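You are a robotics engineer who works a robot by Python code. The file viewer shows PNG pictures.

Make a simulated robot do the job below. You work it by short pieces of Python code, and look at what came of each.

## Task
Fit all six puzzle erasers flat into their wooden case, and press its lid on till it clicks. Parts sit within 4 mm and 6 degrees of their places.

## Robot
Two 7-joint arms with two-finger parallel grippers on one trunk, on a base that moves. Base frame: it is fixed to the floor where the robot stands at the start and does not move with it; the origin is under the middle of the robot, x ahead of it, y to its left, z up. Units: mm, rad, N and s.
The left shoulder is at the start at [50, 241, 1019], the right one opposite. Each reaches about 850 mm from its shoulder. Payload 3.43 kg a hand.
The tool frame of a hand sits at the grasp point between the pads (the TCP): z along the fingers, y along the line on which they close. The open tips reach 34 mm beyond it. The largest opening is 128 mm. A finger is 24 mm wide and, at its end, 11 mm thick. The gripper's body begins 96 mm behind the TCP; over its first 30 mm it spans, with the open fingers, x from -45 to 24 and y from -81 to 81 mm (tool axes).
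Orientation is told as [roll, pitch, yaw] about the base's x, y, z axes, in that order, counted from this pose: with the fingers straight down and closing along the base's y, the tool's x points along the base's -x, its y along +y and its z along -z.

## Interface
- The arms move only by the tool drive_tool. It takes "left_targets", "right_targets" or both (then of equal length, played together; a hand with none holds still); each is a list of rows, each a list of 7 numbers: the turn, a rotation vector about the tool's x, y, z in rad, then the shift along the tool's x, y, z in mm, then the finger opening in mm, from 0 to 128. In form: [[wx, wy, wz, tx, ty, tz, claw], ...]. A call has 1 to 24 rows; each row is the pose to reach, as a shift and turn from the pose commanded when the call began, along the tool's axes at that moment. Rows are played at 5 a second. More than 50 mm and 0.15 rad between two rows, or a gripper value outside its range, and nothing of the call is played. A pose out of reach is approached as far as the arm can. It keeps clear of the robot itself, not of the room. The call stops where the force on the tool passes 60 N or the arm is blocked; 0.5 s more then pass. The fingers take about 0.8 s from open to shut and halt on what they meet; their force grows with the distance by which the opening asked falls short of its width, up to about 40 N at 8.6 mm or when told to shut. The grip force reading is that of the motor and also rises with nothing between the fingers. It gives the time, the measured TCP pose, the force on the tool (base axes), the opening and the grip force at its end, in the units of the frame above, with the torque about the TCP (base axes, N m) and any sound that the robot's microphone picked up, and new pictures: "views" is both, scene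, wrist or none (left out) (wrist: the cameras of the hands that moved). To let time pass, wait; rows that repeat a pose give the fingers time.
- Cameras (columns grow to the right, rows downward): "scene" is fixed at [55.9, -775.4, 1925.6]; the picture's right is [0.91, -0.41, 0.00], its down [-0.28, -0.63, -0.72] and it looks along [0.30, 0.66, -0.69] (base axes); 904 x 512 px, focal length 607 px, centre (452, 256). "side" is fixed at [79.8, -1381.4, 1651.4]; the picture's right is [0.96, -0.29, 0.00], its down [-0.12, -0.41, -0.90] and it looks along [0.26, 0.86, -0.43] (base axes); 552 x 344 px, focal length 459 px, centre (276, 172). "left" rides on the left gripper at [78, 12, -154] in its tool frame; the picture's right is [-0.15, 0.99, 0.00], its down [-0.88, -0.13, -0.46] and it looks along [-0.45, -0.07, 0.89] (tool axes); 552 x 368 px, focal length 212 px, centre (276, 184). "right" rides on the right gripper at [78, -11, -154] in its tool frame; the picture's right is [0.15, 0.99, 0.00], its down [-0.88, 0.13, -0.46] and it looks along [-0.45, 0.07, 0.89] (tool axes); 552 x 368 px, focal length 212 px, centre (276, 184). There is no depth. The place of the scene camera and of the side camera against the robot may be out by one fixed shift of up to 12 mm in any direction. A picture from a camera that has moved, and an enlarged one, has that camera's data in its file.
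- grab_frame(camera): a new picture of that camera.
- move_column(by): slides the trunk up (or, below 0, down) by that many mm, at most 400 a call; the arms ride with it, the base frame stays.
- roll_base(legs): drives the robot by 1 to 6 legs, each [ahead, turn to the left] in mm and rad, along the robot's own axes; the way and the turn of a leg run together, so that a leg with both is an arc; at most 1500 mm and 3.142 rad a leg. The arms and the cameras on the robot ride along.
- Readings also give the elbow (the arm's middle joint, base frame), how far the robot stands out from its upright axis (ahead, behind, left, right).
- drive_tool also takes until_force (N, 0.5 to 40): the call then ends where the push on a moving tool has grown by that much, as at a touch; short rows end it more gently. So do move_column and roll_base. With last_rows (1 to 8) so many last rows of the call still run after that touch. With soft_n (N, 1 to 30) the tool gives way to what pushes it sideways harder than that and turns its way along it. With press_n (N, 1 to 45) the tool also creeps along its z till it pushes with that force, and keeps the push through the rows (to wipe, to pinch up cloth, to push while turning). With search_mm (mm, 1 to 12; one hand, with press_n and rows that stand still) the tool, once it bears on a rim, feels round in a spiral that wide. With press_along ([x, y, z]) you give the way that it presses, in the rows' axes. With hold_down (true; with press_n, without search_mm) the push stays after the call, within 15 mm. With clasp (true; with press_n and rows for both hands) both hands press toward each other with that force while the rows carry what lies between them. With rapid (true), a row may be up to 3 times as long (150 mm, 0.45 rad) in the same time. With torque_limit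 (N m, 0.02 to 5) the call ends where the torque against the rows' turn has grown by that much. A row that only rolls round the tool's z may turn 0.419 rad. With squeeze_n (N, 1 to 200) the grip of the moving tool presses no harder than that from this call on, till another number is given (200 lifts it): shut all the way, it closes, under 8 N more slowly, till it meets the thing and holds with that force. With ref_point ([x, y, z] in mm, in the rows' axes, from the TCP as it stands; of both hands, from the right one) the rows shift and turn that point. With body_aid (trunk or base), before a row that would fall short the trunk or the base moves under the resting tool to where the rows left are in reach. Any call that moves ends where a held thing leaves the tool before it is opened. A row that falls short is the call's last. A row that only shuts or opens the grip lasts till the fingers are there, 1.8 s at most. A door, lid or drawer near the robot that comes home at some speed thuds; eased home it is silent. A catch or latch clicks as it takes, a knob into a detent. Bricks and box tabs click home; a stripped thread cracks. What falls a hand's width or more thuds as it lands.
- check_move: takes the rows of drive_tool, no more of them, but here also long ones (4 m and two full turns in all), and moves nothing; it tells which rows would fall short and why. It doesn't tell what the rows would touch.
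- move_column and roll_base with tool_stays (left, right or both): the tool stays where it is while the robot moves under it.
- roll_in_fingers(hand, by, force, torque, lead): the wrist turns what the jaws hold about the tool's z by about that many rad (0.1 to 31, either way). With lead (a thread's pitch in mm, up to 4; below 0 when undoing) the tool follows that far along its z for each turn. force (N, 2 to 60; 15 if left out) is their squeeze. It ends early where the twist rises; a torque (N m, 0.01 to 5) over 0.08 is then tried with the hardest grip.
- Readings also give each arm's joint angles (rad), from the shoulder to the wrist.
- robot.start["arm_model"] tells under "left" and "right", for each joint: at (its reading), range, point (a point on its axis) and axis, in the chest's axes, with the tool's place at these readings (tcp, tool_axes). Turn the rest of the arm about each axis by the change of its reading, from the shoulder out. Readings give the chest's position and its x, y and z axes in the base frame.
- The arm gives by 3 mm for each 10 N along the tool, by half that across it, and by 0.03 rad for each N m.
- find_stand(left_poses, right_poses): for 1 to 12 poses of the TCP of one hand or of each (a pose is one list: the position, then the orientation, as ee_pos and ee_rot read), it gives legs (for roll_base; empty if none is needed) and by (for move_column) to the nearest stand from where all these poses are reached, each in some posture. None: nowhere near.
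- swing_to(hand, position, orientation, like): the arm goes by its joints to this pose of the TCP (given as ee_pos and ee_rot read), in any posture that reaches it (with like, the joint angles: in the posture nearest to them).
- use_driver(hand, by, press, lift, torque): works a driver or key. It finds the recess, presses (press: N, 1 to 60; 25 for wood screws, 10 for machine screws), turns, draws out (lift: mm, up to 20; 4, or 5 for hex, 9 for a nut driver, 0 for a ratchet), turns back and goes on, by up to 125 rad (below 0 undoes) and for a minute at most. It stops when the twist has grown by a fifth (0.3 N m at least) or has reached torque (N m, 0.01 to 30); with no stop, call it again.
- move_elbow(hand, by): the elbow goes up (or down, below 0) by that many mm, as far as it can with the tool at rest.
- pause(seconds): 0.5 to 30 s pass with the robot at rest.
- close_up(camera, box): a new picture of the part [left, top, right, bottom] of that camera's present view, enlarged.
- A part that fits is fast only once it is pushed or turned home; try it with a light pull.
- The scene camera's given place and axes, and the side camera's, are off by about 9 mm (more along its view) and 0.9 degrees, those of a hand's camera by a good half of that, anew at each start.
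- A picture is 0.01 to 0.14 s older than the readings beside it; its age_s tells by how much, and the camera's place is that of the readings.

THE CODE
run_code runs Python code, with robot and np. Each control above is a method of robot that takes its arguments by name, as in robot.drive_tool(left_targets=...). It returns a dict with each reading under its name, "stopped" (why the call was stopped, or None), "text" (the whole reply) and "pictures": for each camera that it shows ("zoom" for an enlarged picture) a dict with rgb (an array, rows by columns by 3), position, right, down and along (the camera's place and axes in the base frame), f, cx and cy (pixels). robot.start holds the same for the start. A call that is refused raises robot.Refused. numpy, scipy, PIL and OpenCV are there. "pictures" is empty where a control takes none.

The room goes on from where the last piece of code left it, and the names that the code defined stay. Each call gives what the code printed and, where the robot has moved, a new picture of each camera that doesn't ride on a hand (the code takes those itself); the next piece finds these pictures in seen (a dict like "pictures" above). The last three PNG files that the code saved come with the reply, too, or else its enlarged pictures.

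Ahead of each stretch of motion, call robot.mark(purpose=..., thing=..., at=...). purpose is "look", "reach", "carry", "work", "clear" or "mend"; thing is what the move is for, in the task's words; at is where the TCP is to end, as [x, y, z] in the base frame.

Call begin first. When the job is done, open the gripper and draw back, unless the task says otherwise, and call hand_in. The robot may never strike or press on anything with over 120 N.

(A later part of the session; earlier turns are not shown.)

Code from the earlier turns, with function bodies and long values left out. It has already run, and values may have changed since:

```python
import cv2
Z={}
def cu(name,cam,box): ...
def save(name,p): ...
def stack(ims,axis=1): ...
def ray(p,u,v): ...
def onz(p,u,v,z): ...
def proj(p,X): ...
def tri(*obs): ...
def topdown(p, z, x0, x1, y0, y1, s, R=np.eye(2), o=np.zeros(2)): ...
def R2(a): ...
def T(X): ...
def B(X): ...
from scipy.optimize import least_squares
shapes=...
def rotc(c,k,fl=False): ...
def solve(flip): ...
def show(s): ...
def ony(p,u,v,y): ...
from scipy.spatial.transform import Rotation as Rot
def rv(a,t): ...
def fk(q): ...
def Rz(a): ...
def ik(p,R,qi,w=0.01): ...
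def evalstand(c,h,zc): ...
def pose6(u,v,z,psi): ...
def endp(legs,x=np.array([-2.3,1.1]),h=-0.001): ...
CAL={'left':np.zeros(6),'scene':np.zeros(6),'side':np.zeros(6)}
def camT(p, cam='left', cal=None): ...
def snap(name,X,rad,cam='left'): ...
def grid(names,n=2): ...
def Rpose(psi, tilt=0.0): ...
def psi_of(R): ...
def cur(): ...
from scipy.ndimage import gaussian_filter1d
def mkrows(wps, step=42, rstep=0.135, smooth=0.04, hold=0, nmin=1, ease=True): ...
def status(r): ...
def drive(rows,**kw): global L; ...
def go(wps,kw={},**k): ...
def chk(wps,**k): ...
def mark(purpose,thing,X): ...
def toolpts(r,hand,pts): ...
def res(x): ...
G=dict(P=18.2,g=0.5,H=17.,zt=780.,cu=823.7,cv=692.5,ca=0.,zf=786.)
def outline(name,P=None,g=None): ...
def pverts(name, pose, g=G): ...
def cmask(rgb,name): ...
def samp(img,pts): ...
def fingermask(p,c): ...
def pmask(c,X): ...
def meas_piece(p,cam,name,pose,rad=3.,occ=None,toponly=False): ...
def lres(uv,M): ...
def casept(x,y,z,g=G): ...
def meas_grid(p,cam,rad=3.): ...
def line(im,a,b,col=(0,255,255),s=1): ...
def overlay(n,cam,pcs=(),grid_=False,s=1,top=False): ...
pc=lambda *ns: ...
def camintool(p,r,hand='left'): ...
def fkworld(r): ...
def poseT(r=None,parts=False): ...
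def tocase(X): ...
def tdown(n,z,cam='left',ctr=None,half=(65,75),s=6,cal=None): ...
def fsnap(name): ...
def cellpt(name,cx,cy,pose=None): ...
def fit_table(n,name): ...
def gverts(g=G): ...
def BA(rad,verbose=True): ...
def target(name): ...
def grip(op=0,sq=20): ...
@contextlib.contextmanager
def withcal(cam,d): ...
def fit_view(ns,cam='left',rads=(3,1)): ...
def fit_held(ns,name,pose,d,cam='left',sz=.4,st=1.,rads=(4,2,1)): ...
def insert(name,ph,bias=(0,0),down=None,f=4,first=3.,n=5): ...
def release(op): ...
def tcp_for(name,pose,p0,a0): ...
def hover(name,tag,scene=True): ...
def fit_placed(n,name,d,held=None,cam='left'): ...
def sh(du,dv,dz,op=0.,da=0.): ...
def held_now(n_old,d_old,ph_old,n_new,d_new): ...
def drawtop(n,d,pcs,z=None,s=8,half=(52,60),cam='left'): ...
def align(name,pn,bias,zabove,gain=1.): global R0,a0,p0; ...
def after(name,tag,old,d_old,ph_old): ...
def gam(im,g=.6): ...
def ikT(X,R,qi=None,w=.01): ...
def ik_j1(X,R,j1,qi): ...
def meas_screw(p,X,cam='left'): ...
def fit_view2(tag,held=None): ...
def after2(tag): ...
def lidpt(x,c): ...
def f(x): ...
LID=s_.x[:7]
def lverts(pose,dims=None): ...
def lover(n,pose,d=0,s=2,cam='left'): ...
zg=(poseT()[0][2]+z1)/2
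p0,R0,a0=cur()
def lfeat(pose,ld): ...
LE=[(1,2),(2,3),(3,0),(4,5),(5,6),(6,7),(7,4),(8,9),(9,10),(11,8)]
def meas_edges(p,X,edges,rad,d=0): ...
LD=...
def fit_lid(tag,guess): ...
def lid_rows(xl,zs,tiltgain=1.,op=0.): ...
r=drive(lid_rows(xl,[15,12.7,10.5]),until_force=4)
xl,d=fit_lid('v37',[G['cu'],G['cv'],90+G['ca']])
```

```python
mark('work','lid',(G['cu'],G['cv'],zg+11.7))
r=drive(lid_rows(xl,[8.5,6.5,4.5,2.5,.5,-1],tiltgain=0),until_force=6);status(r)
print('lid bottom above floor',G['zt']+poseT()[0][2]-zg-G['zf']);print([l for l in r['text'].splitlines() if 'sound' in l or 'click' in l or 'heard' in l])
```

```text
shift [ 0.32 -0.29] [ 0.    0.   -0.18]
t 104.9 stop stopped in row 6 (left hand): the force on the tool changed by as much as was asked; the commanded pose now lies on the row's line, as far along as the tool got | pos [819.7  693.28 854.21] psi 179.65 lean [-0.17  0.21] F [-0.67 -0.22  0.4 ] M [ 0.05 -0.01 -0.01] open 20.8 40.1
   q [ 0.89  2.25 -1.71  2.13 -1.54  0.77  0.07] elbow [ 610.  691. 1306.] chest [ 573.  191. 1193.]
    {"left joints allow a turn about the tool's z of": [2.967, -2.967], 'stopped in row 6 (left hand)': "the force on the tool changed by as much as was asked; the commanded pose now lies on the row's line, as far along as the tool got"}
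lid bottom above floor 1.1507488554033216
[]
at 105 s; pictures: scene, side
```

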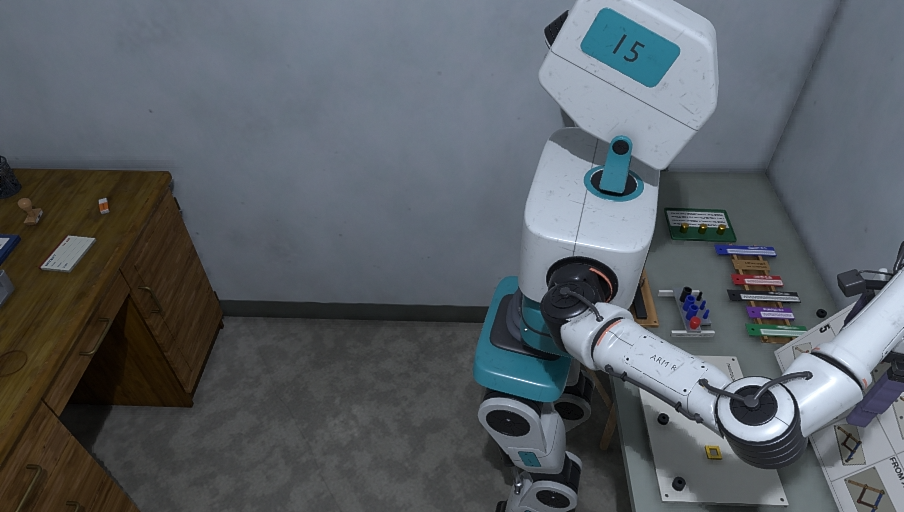

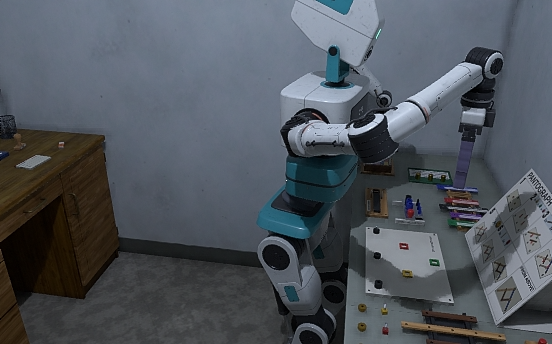

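```python
xl,d=fit_lid('v38',[G['cu'],G['cv'],90+G['ca']])
```

```text
screws [2, 3] [-0.82  0.88  0.94 -2.32 -1.3  -1.13] [-0.05  0.01  0.02  0.02]
lid [819.93 693.92  89.63 794.63   0.06   0.2 ] z by arm 794.1340852292293 err [-0.32  0.04 -0.28] above floor 1.6514348232151406 211 0.027341616649338648 [((1, 2), -0.74), ((2, 3), 0.01), ((3, 0), -0.24), ((4, 5), 0.01), ((5, 6), -0.01), ((6, 7), 0.02), ((7, 4), -0.02), ((8, 9), 0.01), ((11, 8), 0.08)]
at 105 s; pictures: a.png
```

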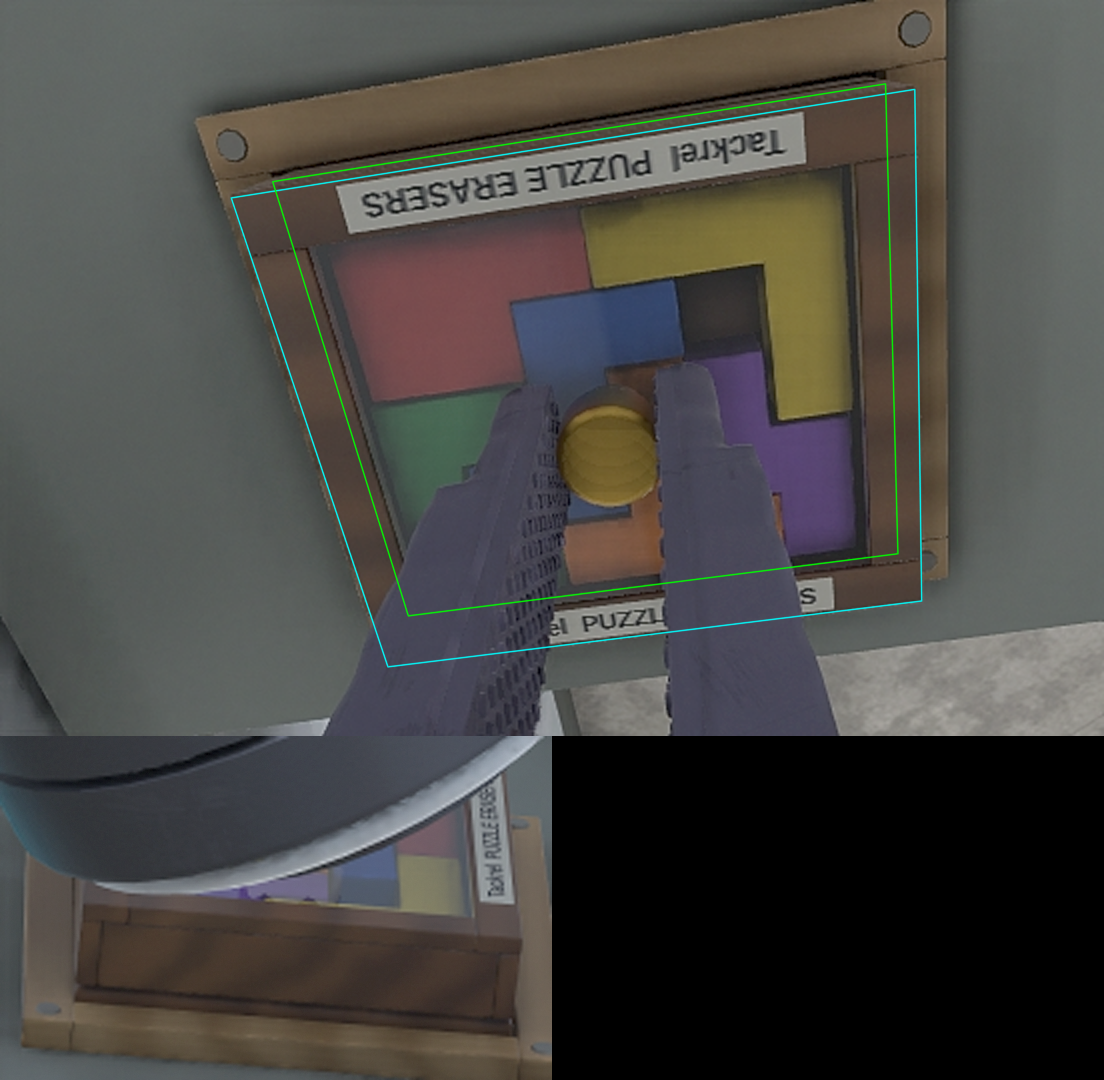

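```python
r=drive([[0,0,0,0,0,0,0]]*6,press_n=25);status(r)
print('lid bottom above floor',G['zt']+poseT()[0][2]-zg-G['zf']);print(r['text'])
```

```text
t 106.2 stop None | pos [819.43 693.76 853.65] psi 179.64 lean [-0.17  0.46] F [-1.52 -1.21 23.3 ] M [-0.    0.05 -0.05] open 20.8 40.0
   q [ 0.89  2.24 -1.72  2.12 -1.53  0.76  0.07] elbow [ 611.  692. 1303.] chest [ 573.  188. 1193.]
    {'left_mean force': [-1.54, 0.52, 18.44], 'right_mean force': [-0.19, -0.32, 0.24], "left joints allow a turn about the tool's z of": [2.967, -2.793], 'heard': 'snap'}
lid bottom above floor 0.5974249146091779
time_s: 106.2
left_ee_pos: [1043.0, 254.6, 853.2]
left_ee_rot: [0.002, 0.007, 2.673]
left_ft_force: [-1.9, -0.4, 23.3]
left_mean force: [-1.54, 0.52, 18.44]
left_torque: [0.02, 0.05, -0.05]
left_opening: 20.8
left_grasp_force: 40.0
left_joint angles: [0.885, 2.241, -1.717, 2.119, -1.532, 0.759, 0.066]
left_elbow: [855.5, 346.4, 1303.4]
right_ee_pos: [798.4, -553.6, 1188.4]
right_ee_rot: [0.0, 0.001, -0.711]
right_ft_force: [-0.5, -0.5, -0.5]
right_mean force: [-0.19, -0.32, 0.24]
right_torque: [-0.01, -0.04, -0.01]
right_opening: 127.9
right_grasp_force: 0.0
right_joint angles: [1.97, 0.702, -1.398, 1.527, -1.258, 2.002, -2.22]
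right_elbow: [527.6, -591.3, 1291.7]
left joints allow a turn about the tool's z of: [2.967, -2.793]
trunk travel left (down, up): [-364.0, 37.0]
robot x, y, heading: [601.7, -87.9, -0.711]
stands out: [504.0, 280.0, 618.0, 496.0]
chest position: [596.5, -86.9, 1193.1]
chest axes: [[0.7584, -0.6518, 0.0006], [0.6518, 0.7584, 0.0022], [-0.0019, -0.0013, 1.0]]
heard: snap
at 106 s; pictures: scene, side
```

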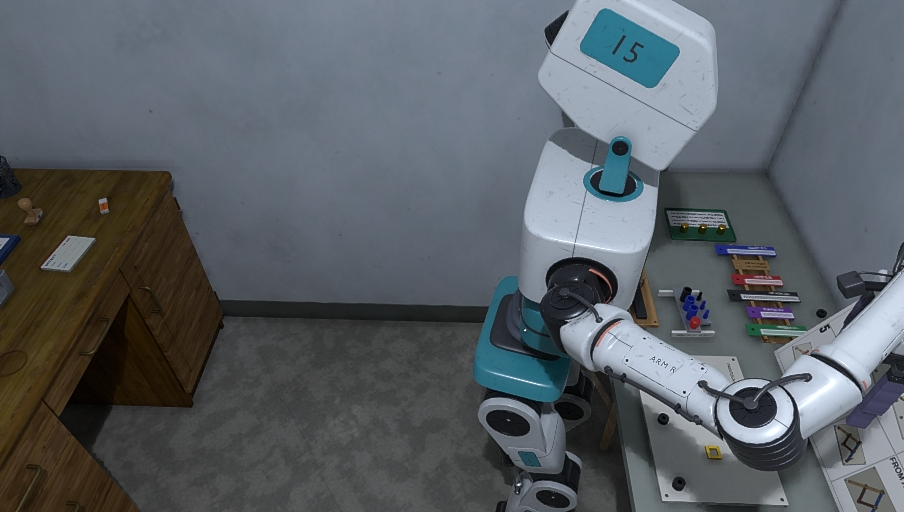

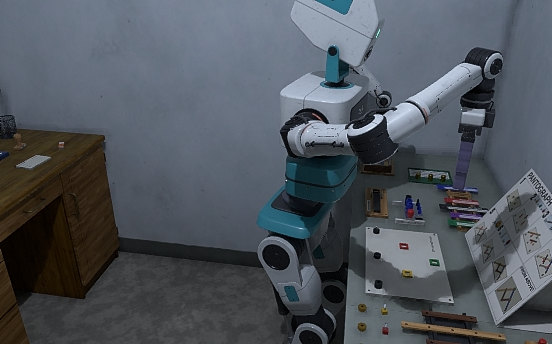

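```python
L=robot.pause(seconds=.5);status(L)
xl,d=fit_lid('v39',[G['cu'],G['cv'],90+G['ca']]);sd_closed=Z['sd_h']['rgb'].copy()
```

```text
t 106.8 stop None | pos [819.39 693.87 853.7 ] psi 179.66 lean [-0.16  0.46] F [-2.5  -0.13 22.8 ] M [-0.03  0.04 -0.03] open 20.8 40.0
   q [ 0.89  2.24 -1.72  2.12 -1.53  0.76  0.07] elbow [ 611.  692. 1303.] chest [ 573.  188. 1193.]
    {'left_mean force': [-2.07, 0.32, 23.18], 'right_mean force': [0.12, 0.39, -0.5]}
screws [2, 3] [-0.15 -0.37  0.93 -0.06  0.41 -0.95] [-0.07 -0.03  0.06  0.01]
lid [819.98 694.04  89.65 793.45   0.07   0.2 ] z by arm 793.6240057413614 err [-0.26  0.15 -0.26] above floor 0.47015765239962093 207 0.02600414016427495 [((2, 3), 0.0), ((3, 0), -0.25), ((4, 5), 0.01), ((5, 6), 0.0), ((6, 7), 0.02), ((7, 4), -0.01), ((8, 9), 0.0), ((11, 8), 0.09)]
at 107 s; pictures: scene, side, a.png
```

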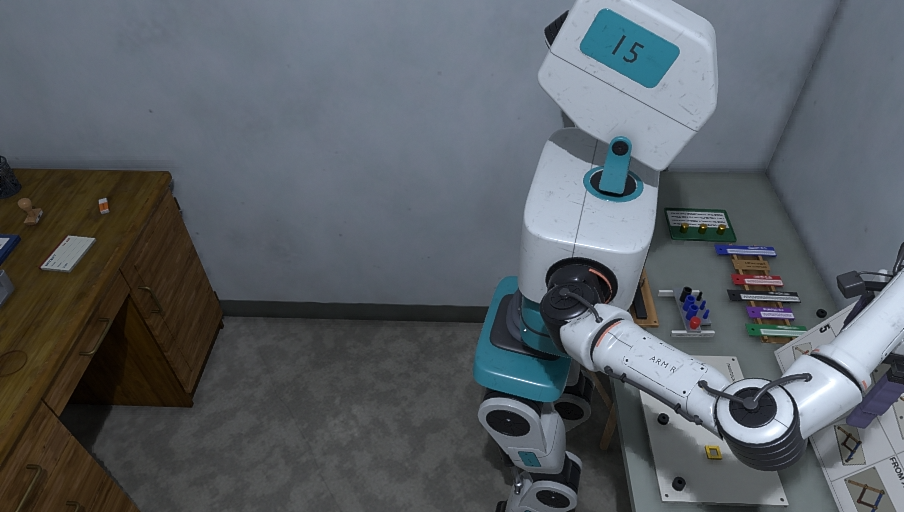

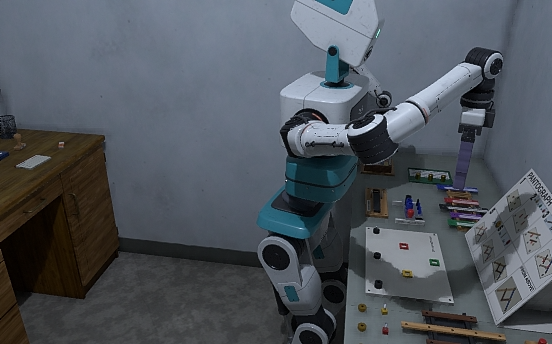

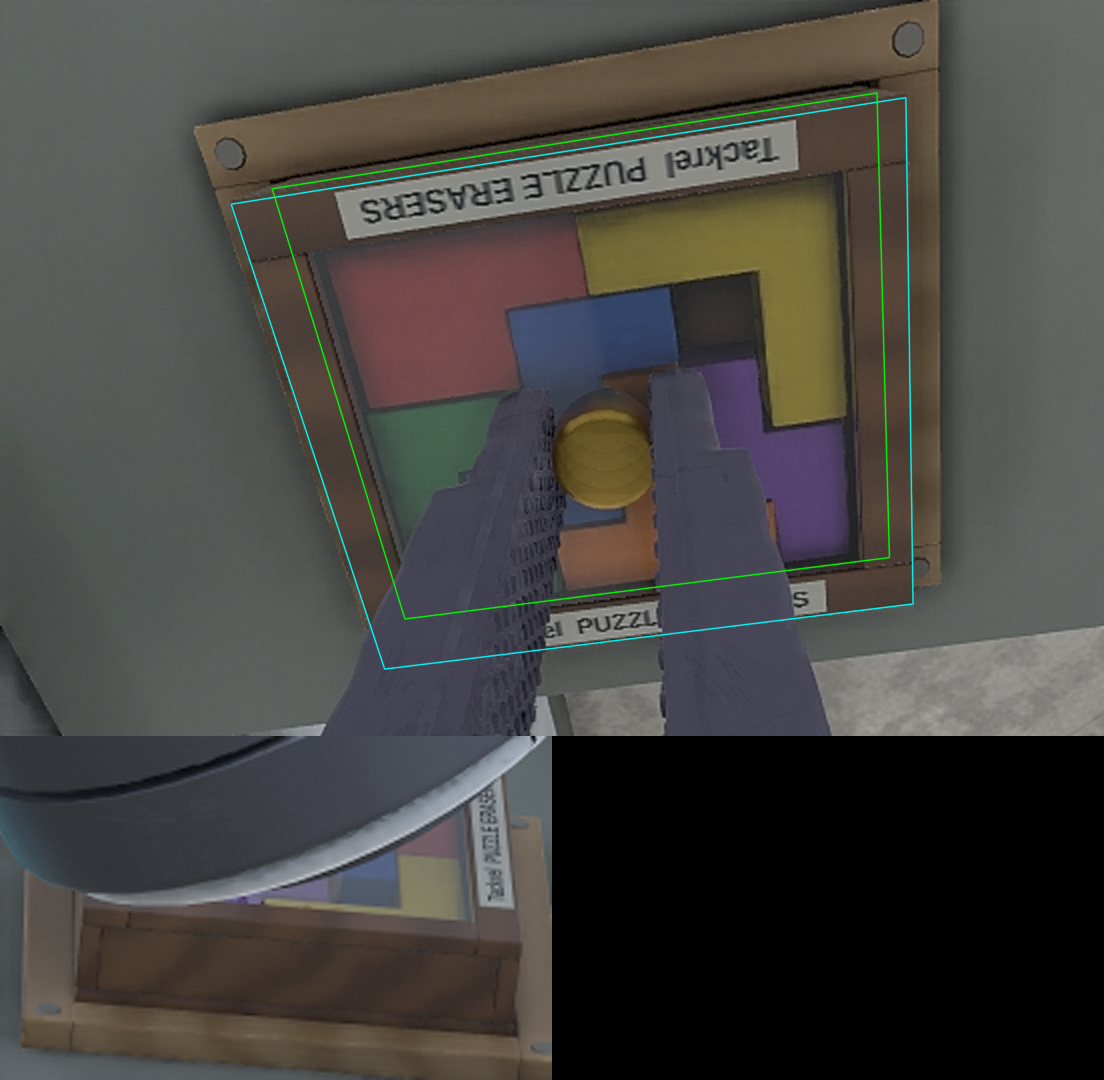

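```python
zc=poseT()[0][2];mark('work','lid',(G['cu'],G['cv'],zc+1))
up=1.5;tot=0
for i in range(3):
    r=drive([[0,0,0,0,0,-up,0]]*3);tot+=up
    F=r.get('left_mean force',r['left_ft_force'])[2];rise=poseT()[0][2]-zc
    print('up',round(tot,1),'Fz',F,r['left_ft_force'][2],'rise %.1f'%rise,r.get('heard'),r['stopped'])
    if F<-3 or rise>1.6 or r.get('heard'): break
    F=r['left_ft_force'][2]
    up=float(np.clip((F+4)*.27,1.2,6.5))
snap('sd_h',[G['cu'],G['cv']-30,800],[62,45],'side');save('a',gam(cv2.resize(stack([sd_closed[150:],Z['sd_h']['rgb'][150:]],0),None,fx=2,fy=2,interpolation=cv2.INTER_CUBIC),.75))
```

```text
up 1.5 Fz 20.13 19.3 rise 0.0 None None
up 7.8 Fz 2.57 2.5 rise -0.0 None None
up 9.5 Fz -2.64 -3.3 rise 0.1 None None
at 109 s; pictures: scene, side, a.png
```

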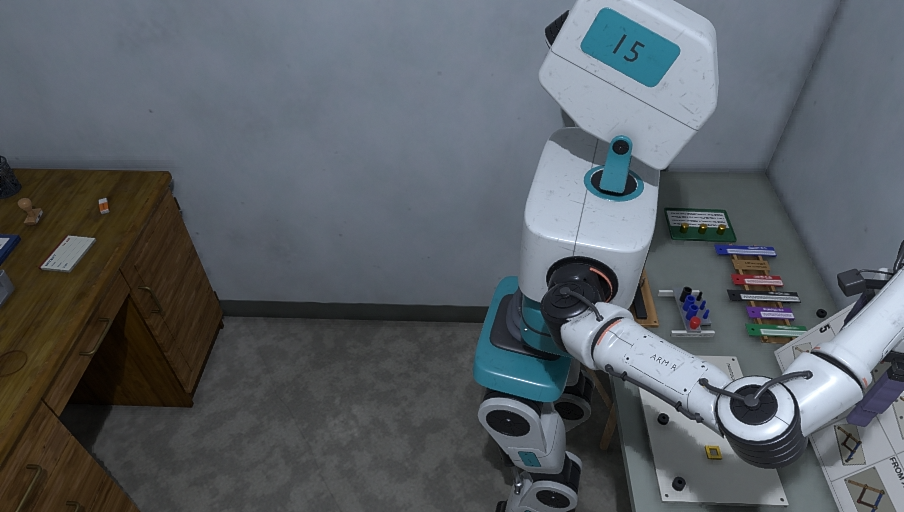

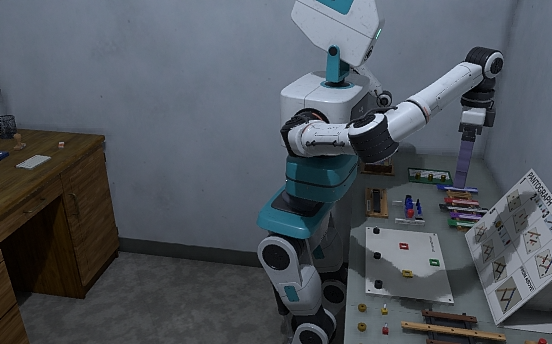

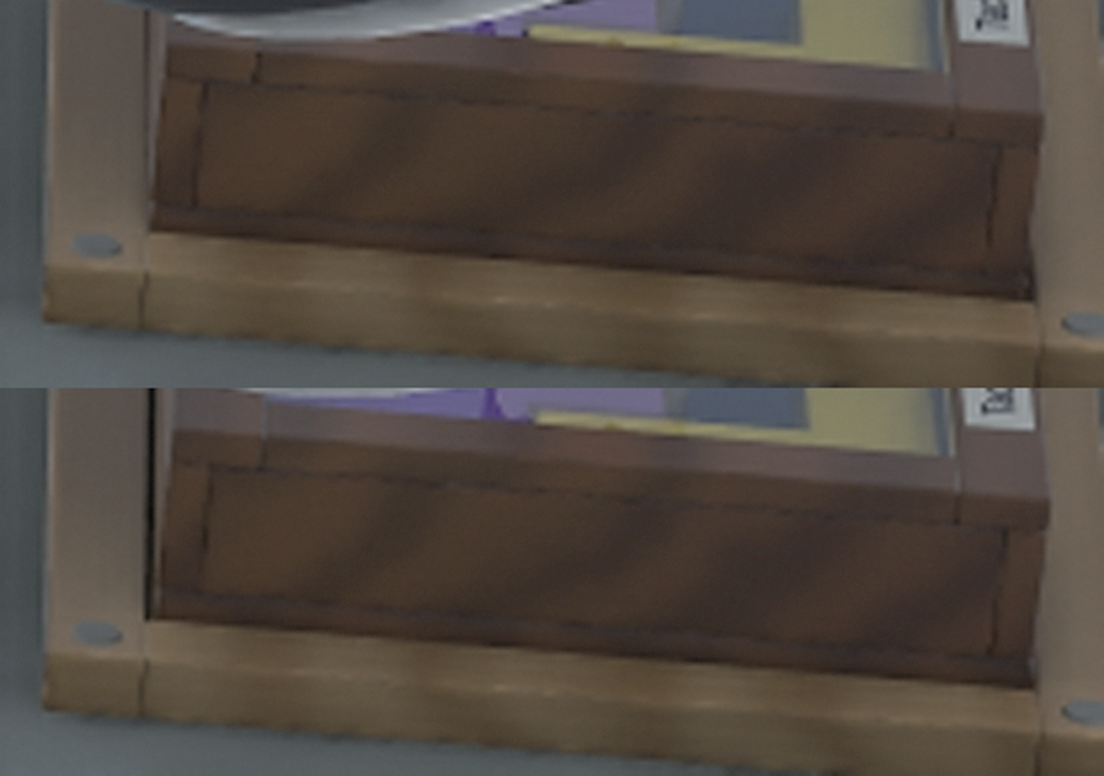

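```python
p0,R0,a0=cur()
mark('clear','lid',p0+[0,0,130])
r=drive([[0,0,0,0,0,1.,0],[0,0,0,0,0,1.,60]]);print(r.get('heard'),r['stopped'])
go([(p0[0],p0[1],p0[2]+130,a0,110)],step=34)
```

```text
None None
t 111.3 stop None | pos [820.52 693.67 984.02] psi 179.66 lean [-0.13  0.1 ] F [ 0.67  0.45 -0.4 ] M [ 0.04 -0.02 -0.02] open 110.0 0.1
   q [ 0.9   2.51 -1.35  2.19 -1.22  1.11 -0.1 ] elbow [ 554.  651. 1345.] chest [ 574.  189. 1193.]
    {"left joints allow a turn about the tool's z of": [2.967, -3.142]}
at 111 s; pictures: scene, side
```

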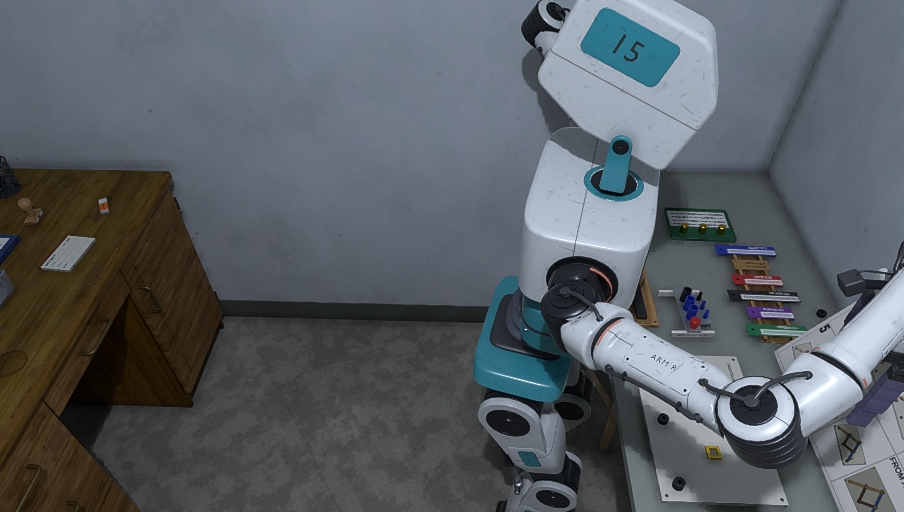

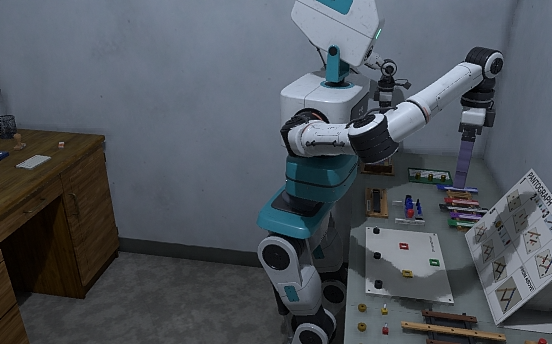

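```python
zg=poseT()[0][2]-(G['zf']+.4-G['zt'])
xl,d=fit_lid('v40',[G['cu'],G['cv'],90+G['ca']])
save('b',drawtop('v40_all',d,[(k,target(k),(255,255,255)) for k in shapes],half=(66,76),s=6))
cu('s_end','side',[350,140,510,260]);cu('tab_end','scene',[560,160,904,420])
save('c',stack([grid(['s_all','s_end']),grid([Z['tab']['rgb'][:,200:752],Z['tab_end']['rgb'][:,200:752]])],0))
```

```text
screws [0, 2, 3] [-0.43  0.25  0.77 -1.7  -0.66 -1.45] [ 0.   -0.   -0.07 -0.01  0.05  0.02]
lid [821.06 694.38  89.67 792.76  -0.08   0.51] z by arm 793.3833363738258 err [ 0.82  0.49 -0.24] above floor -0.22515407336027238 256 0.016668540404627778 [((1, 2), -0.18), ((4, 5), 0.0), ((5, 6), 0.01), ((6, 7), -0.0), ((7, 4), -0.01), ((8, 9), 0.01), ((9, 10), 0.12), ((11, 8), 0.08)]
at 111 s; pictures: a.png, b.png, c.png
```

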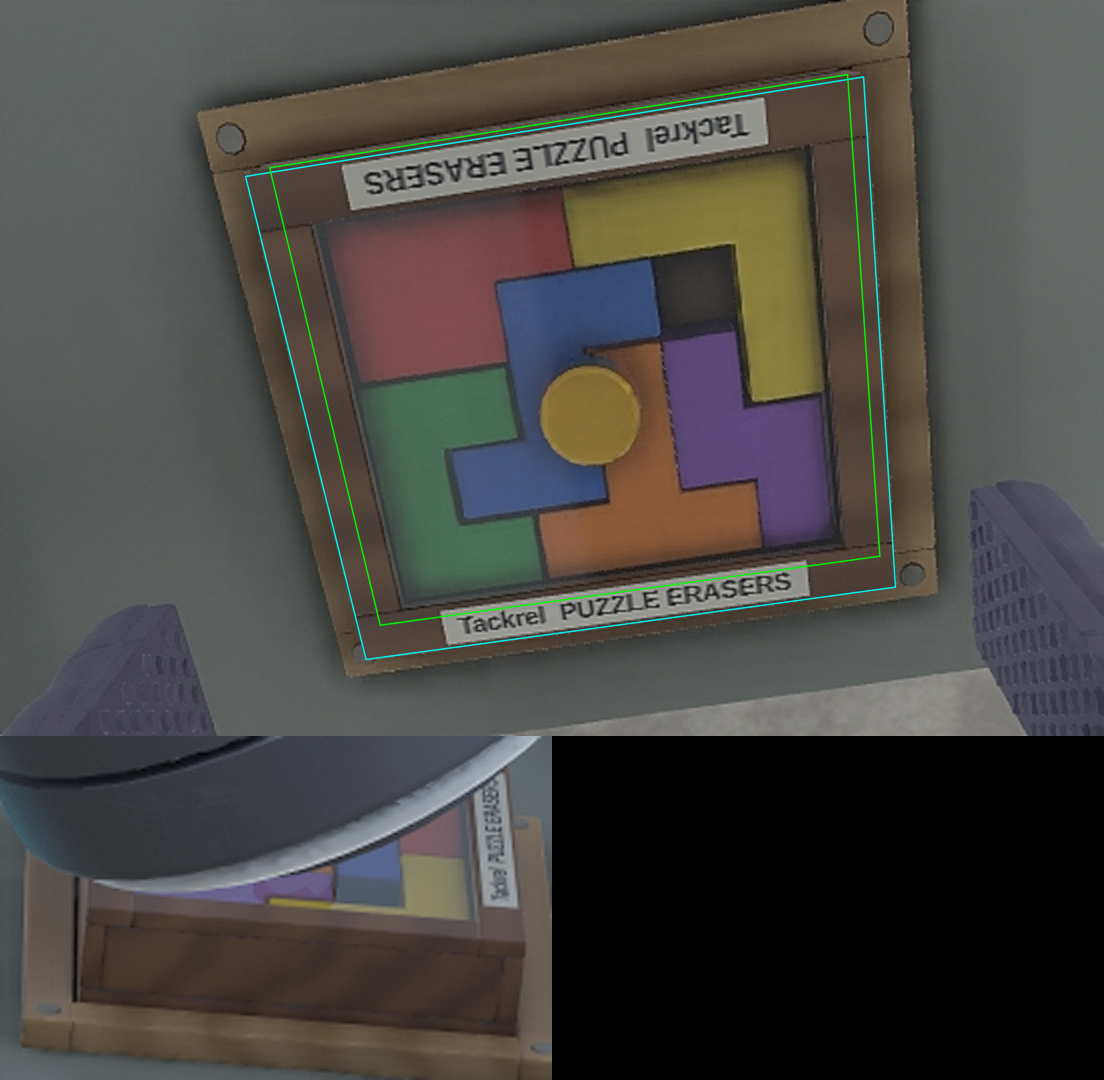

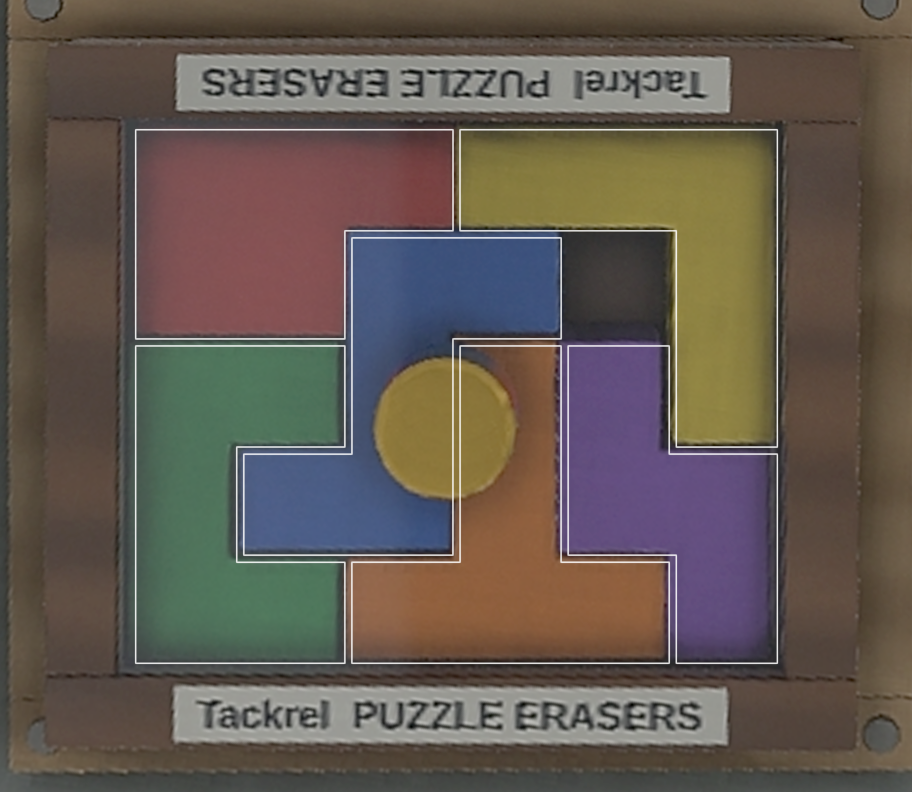

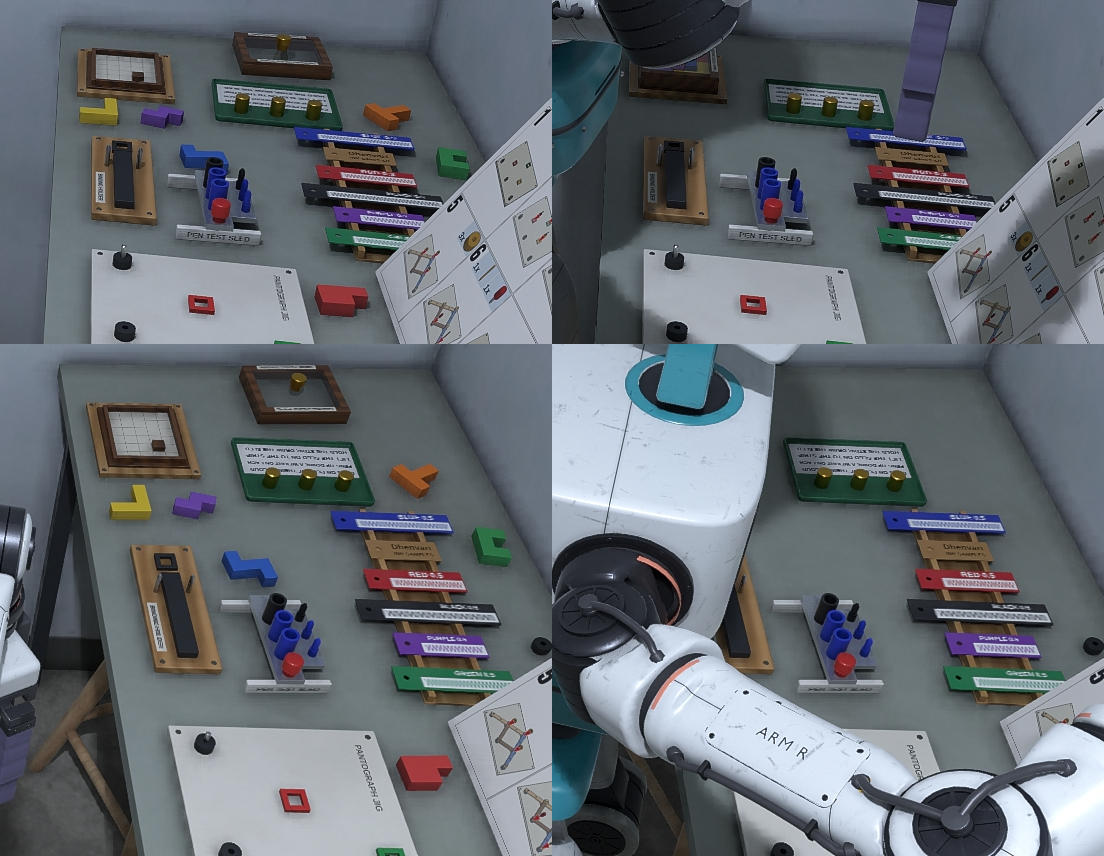

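Request:
hand_in()

```text
Handed in.
```

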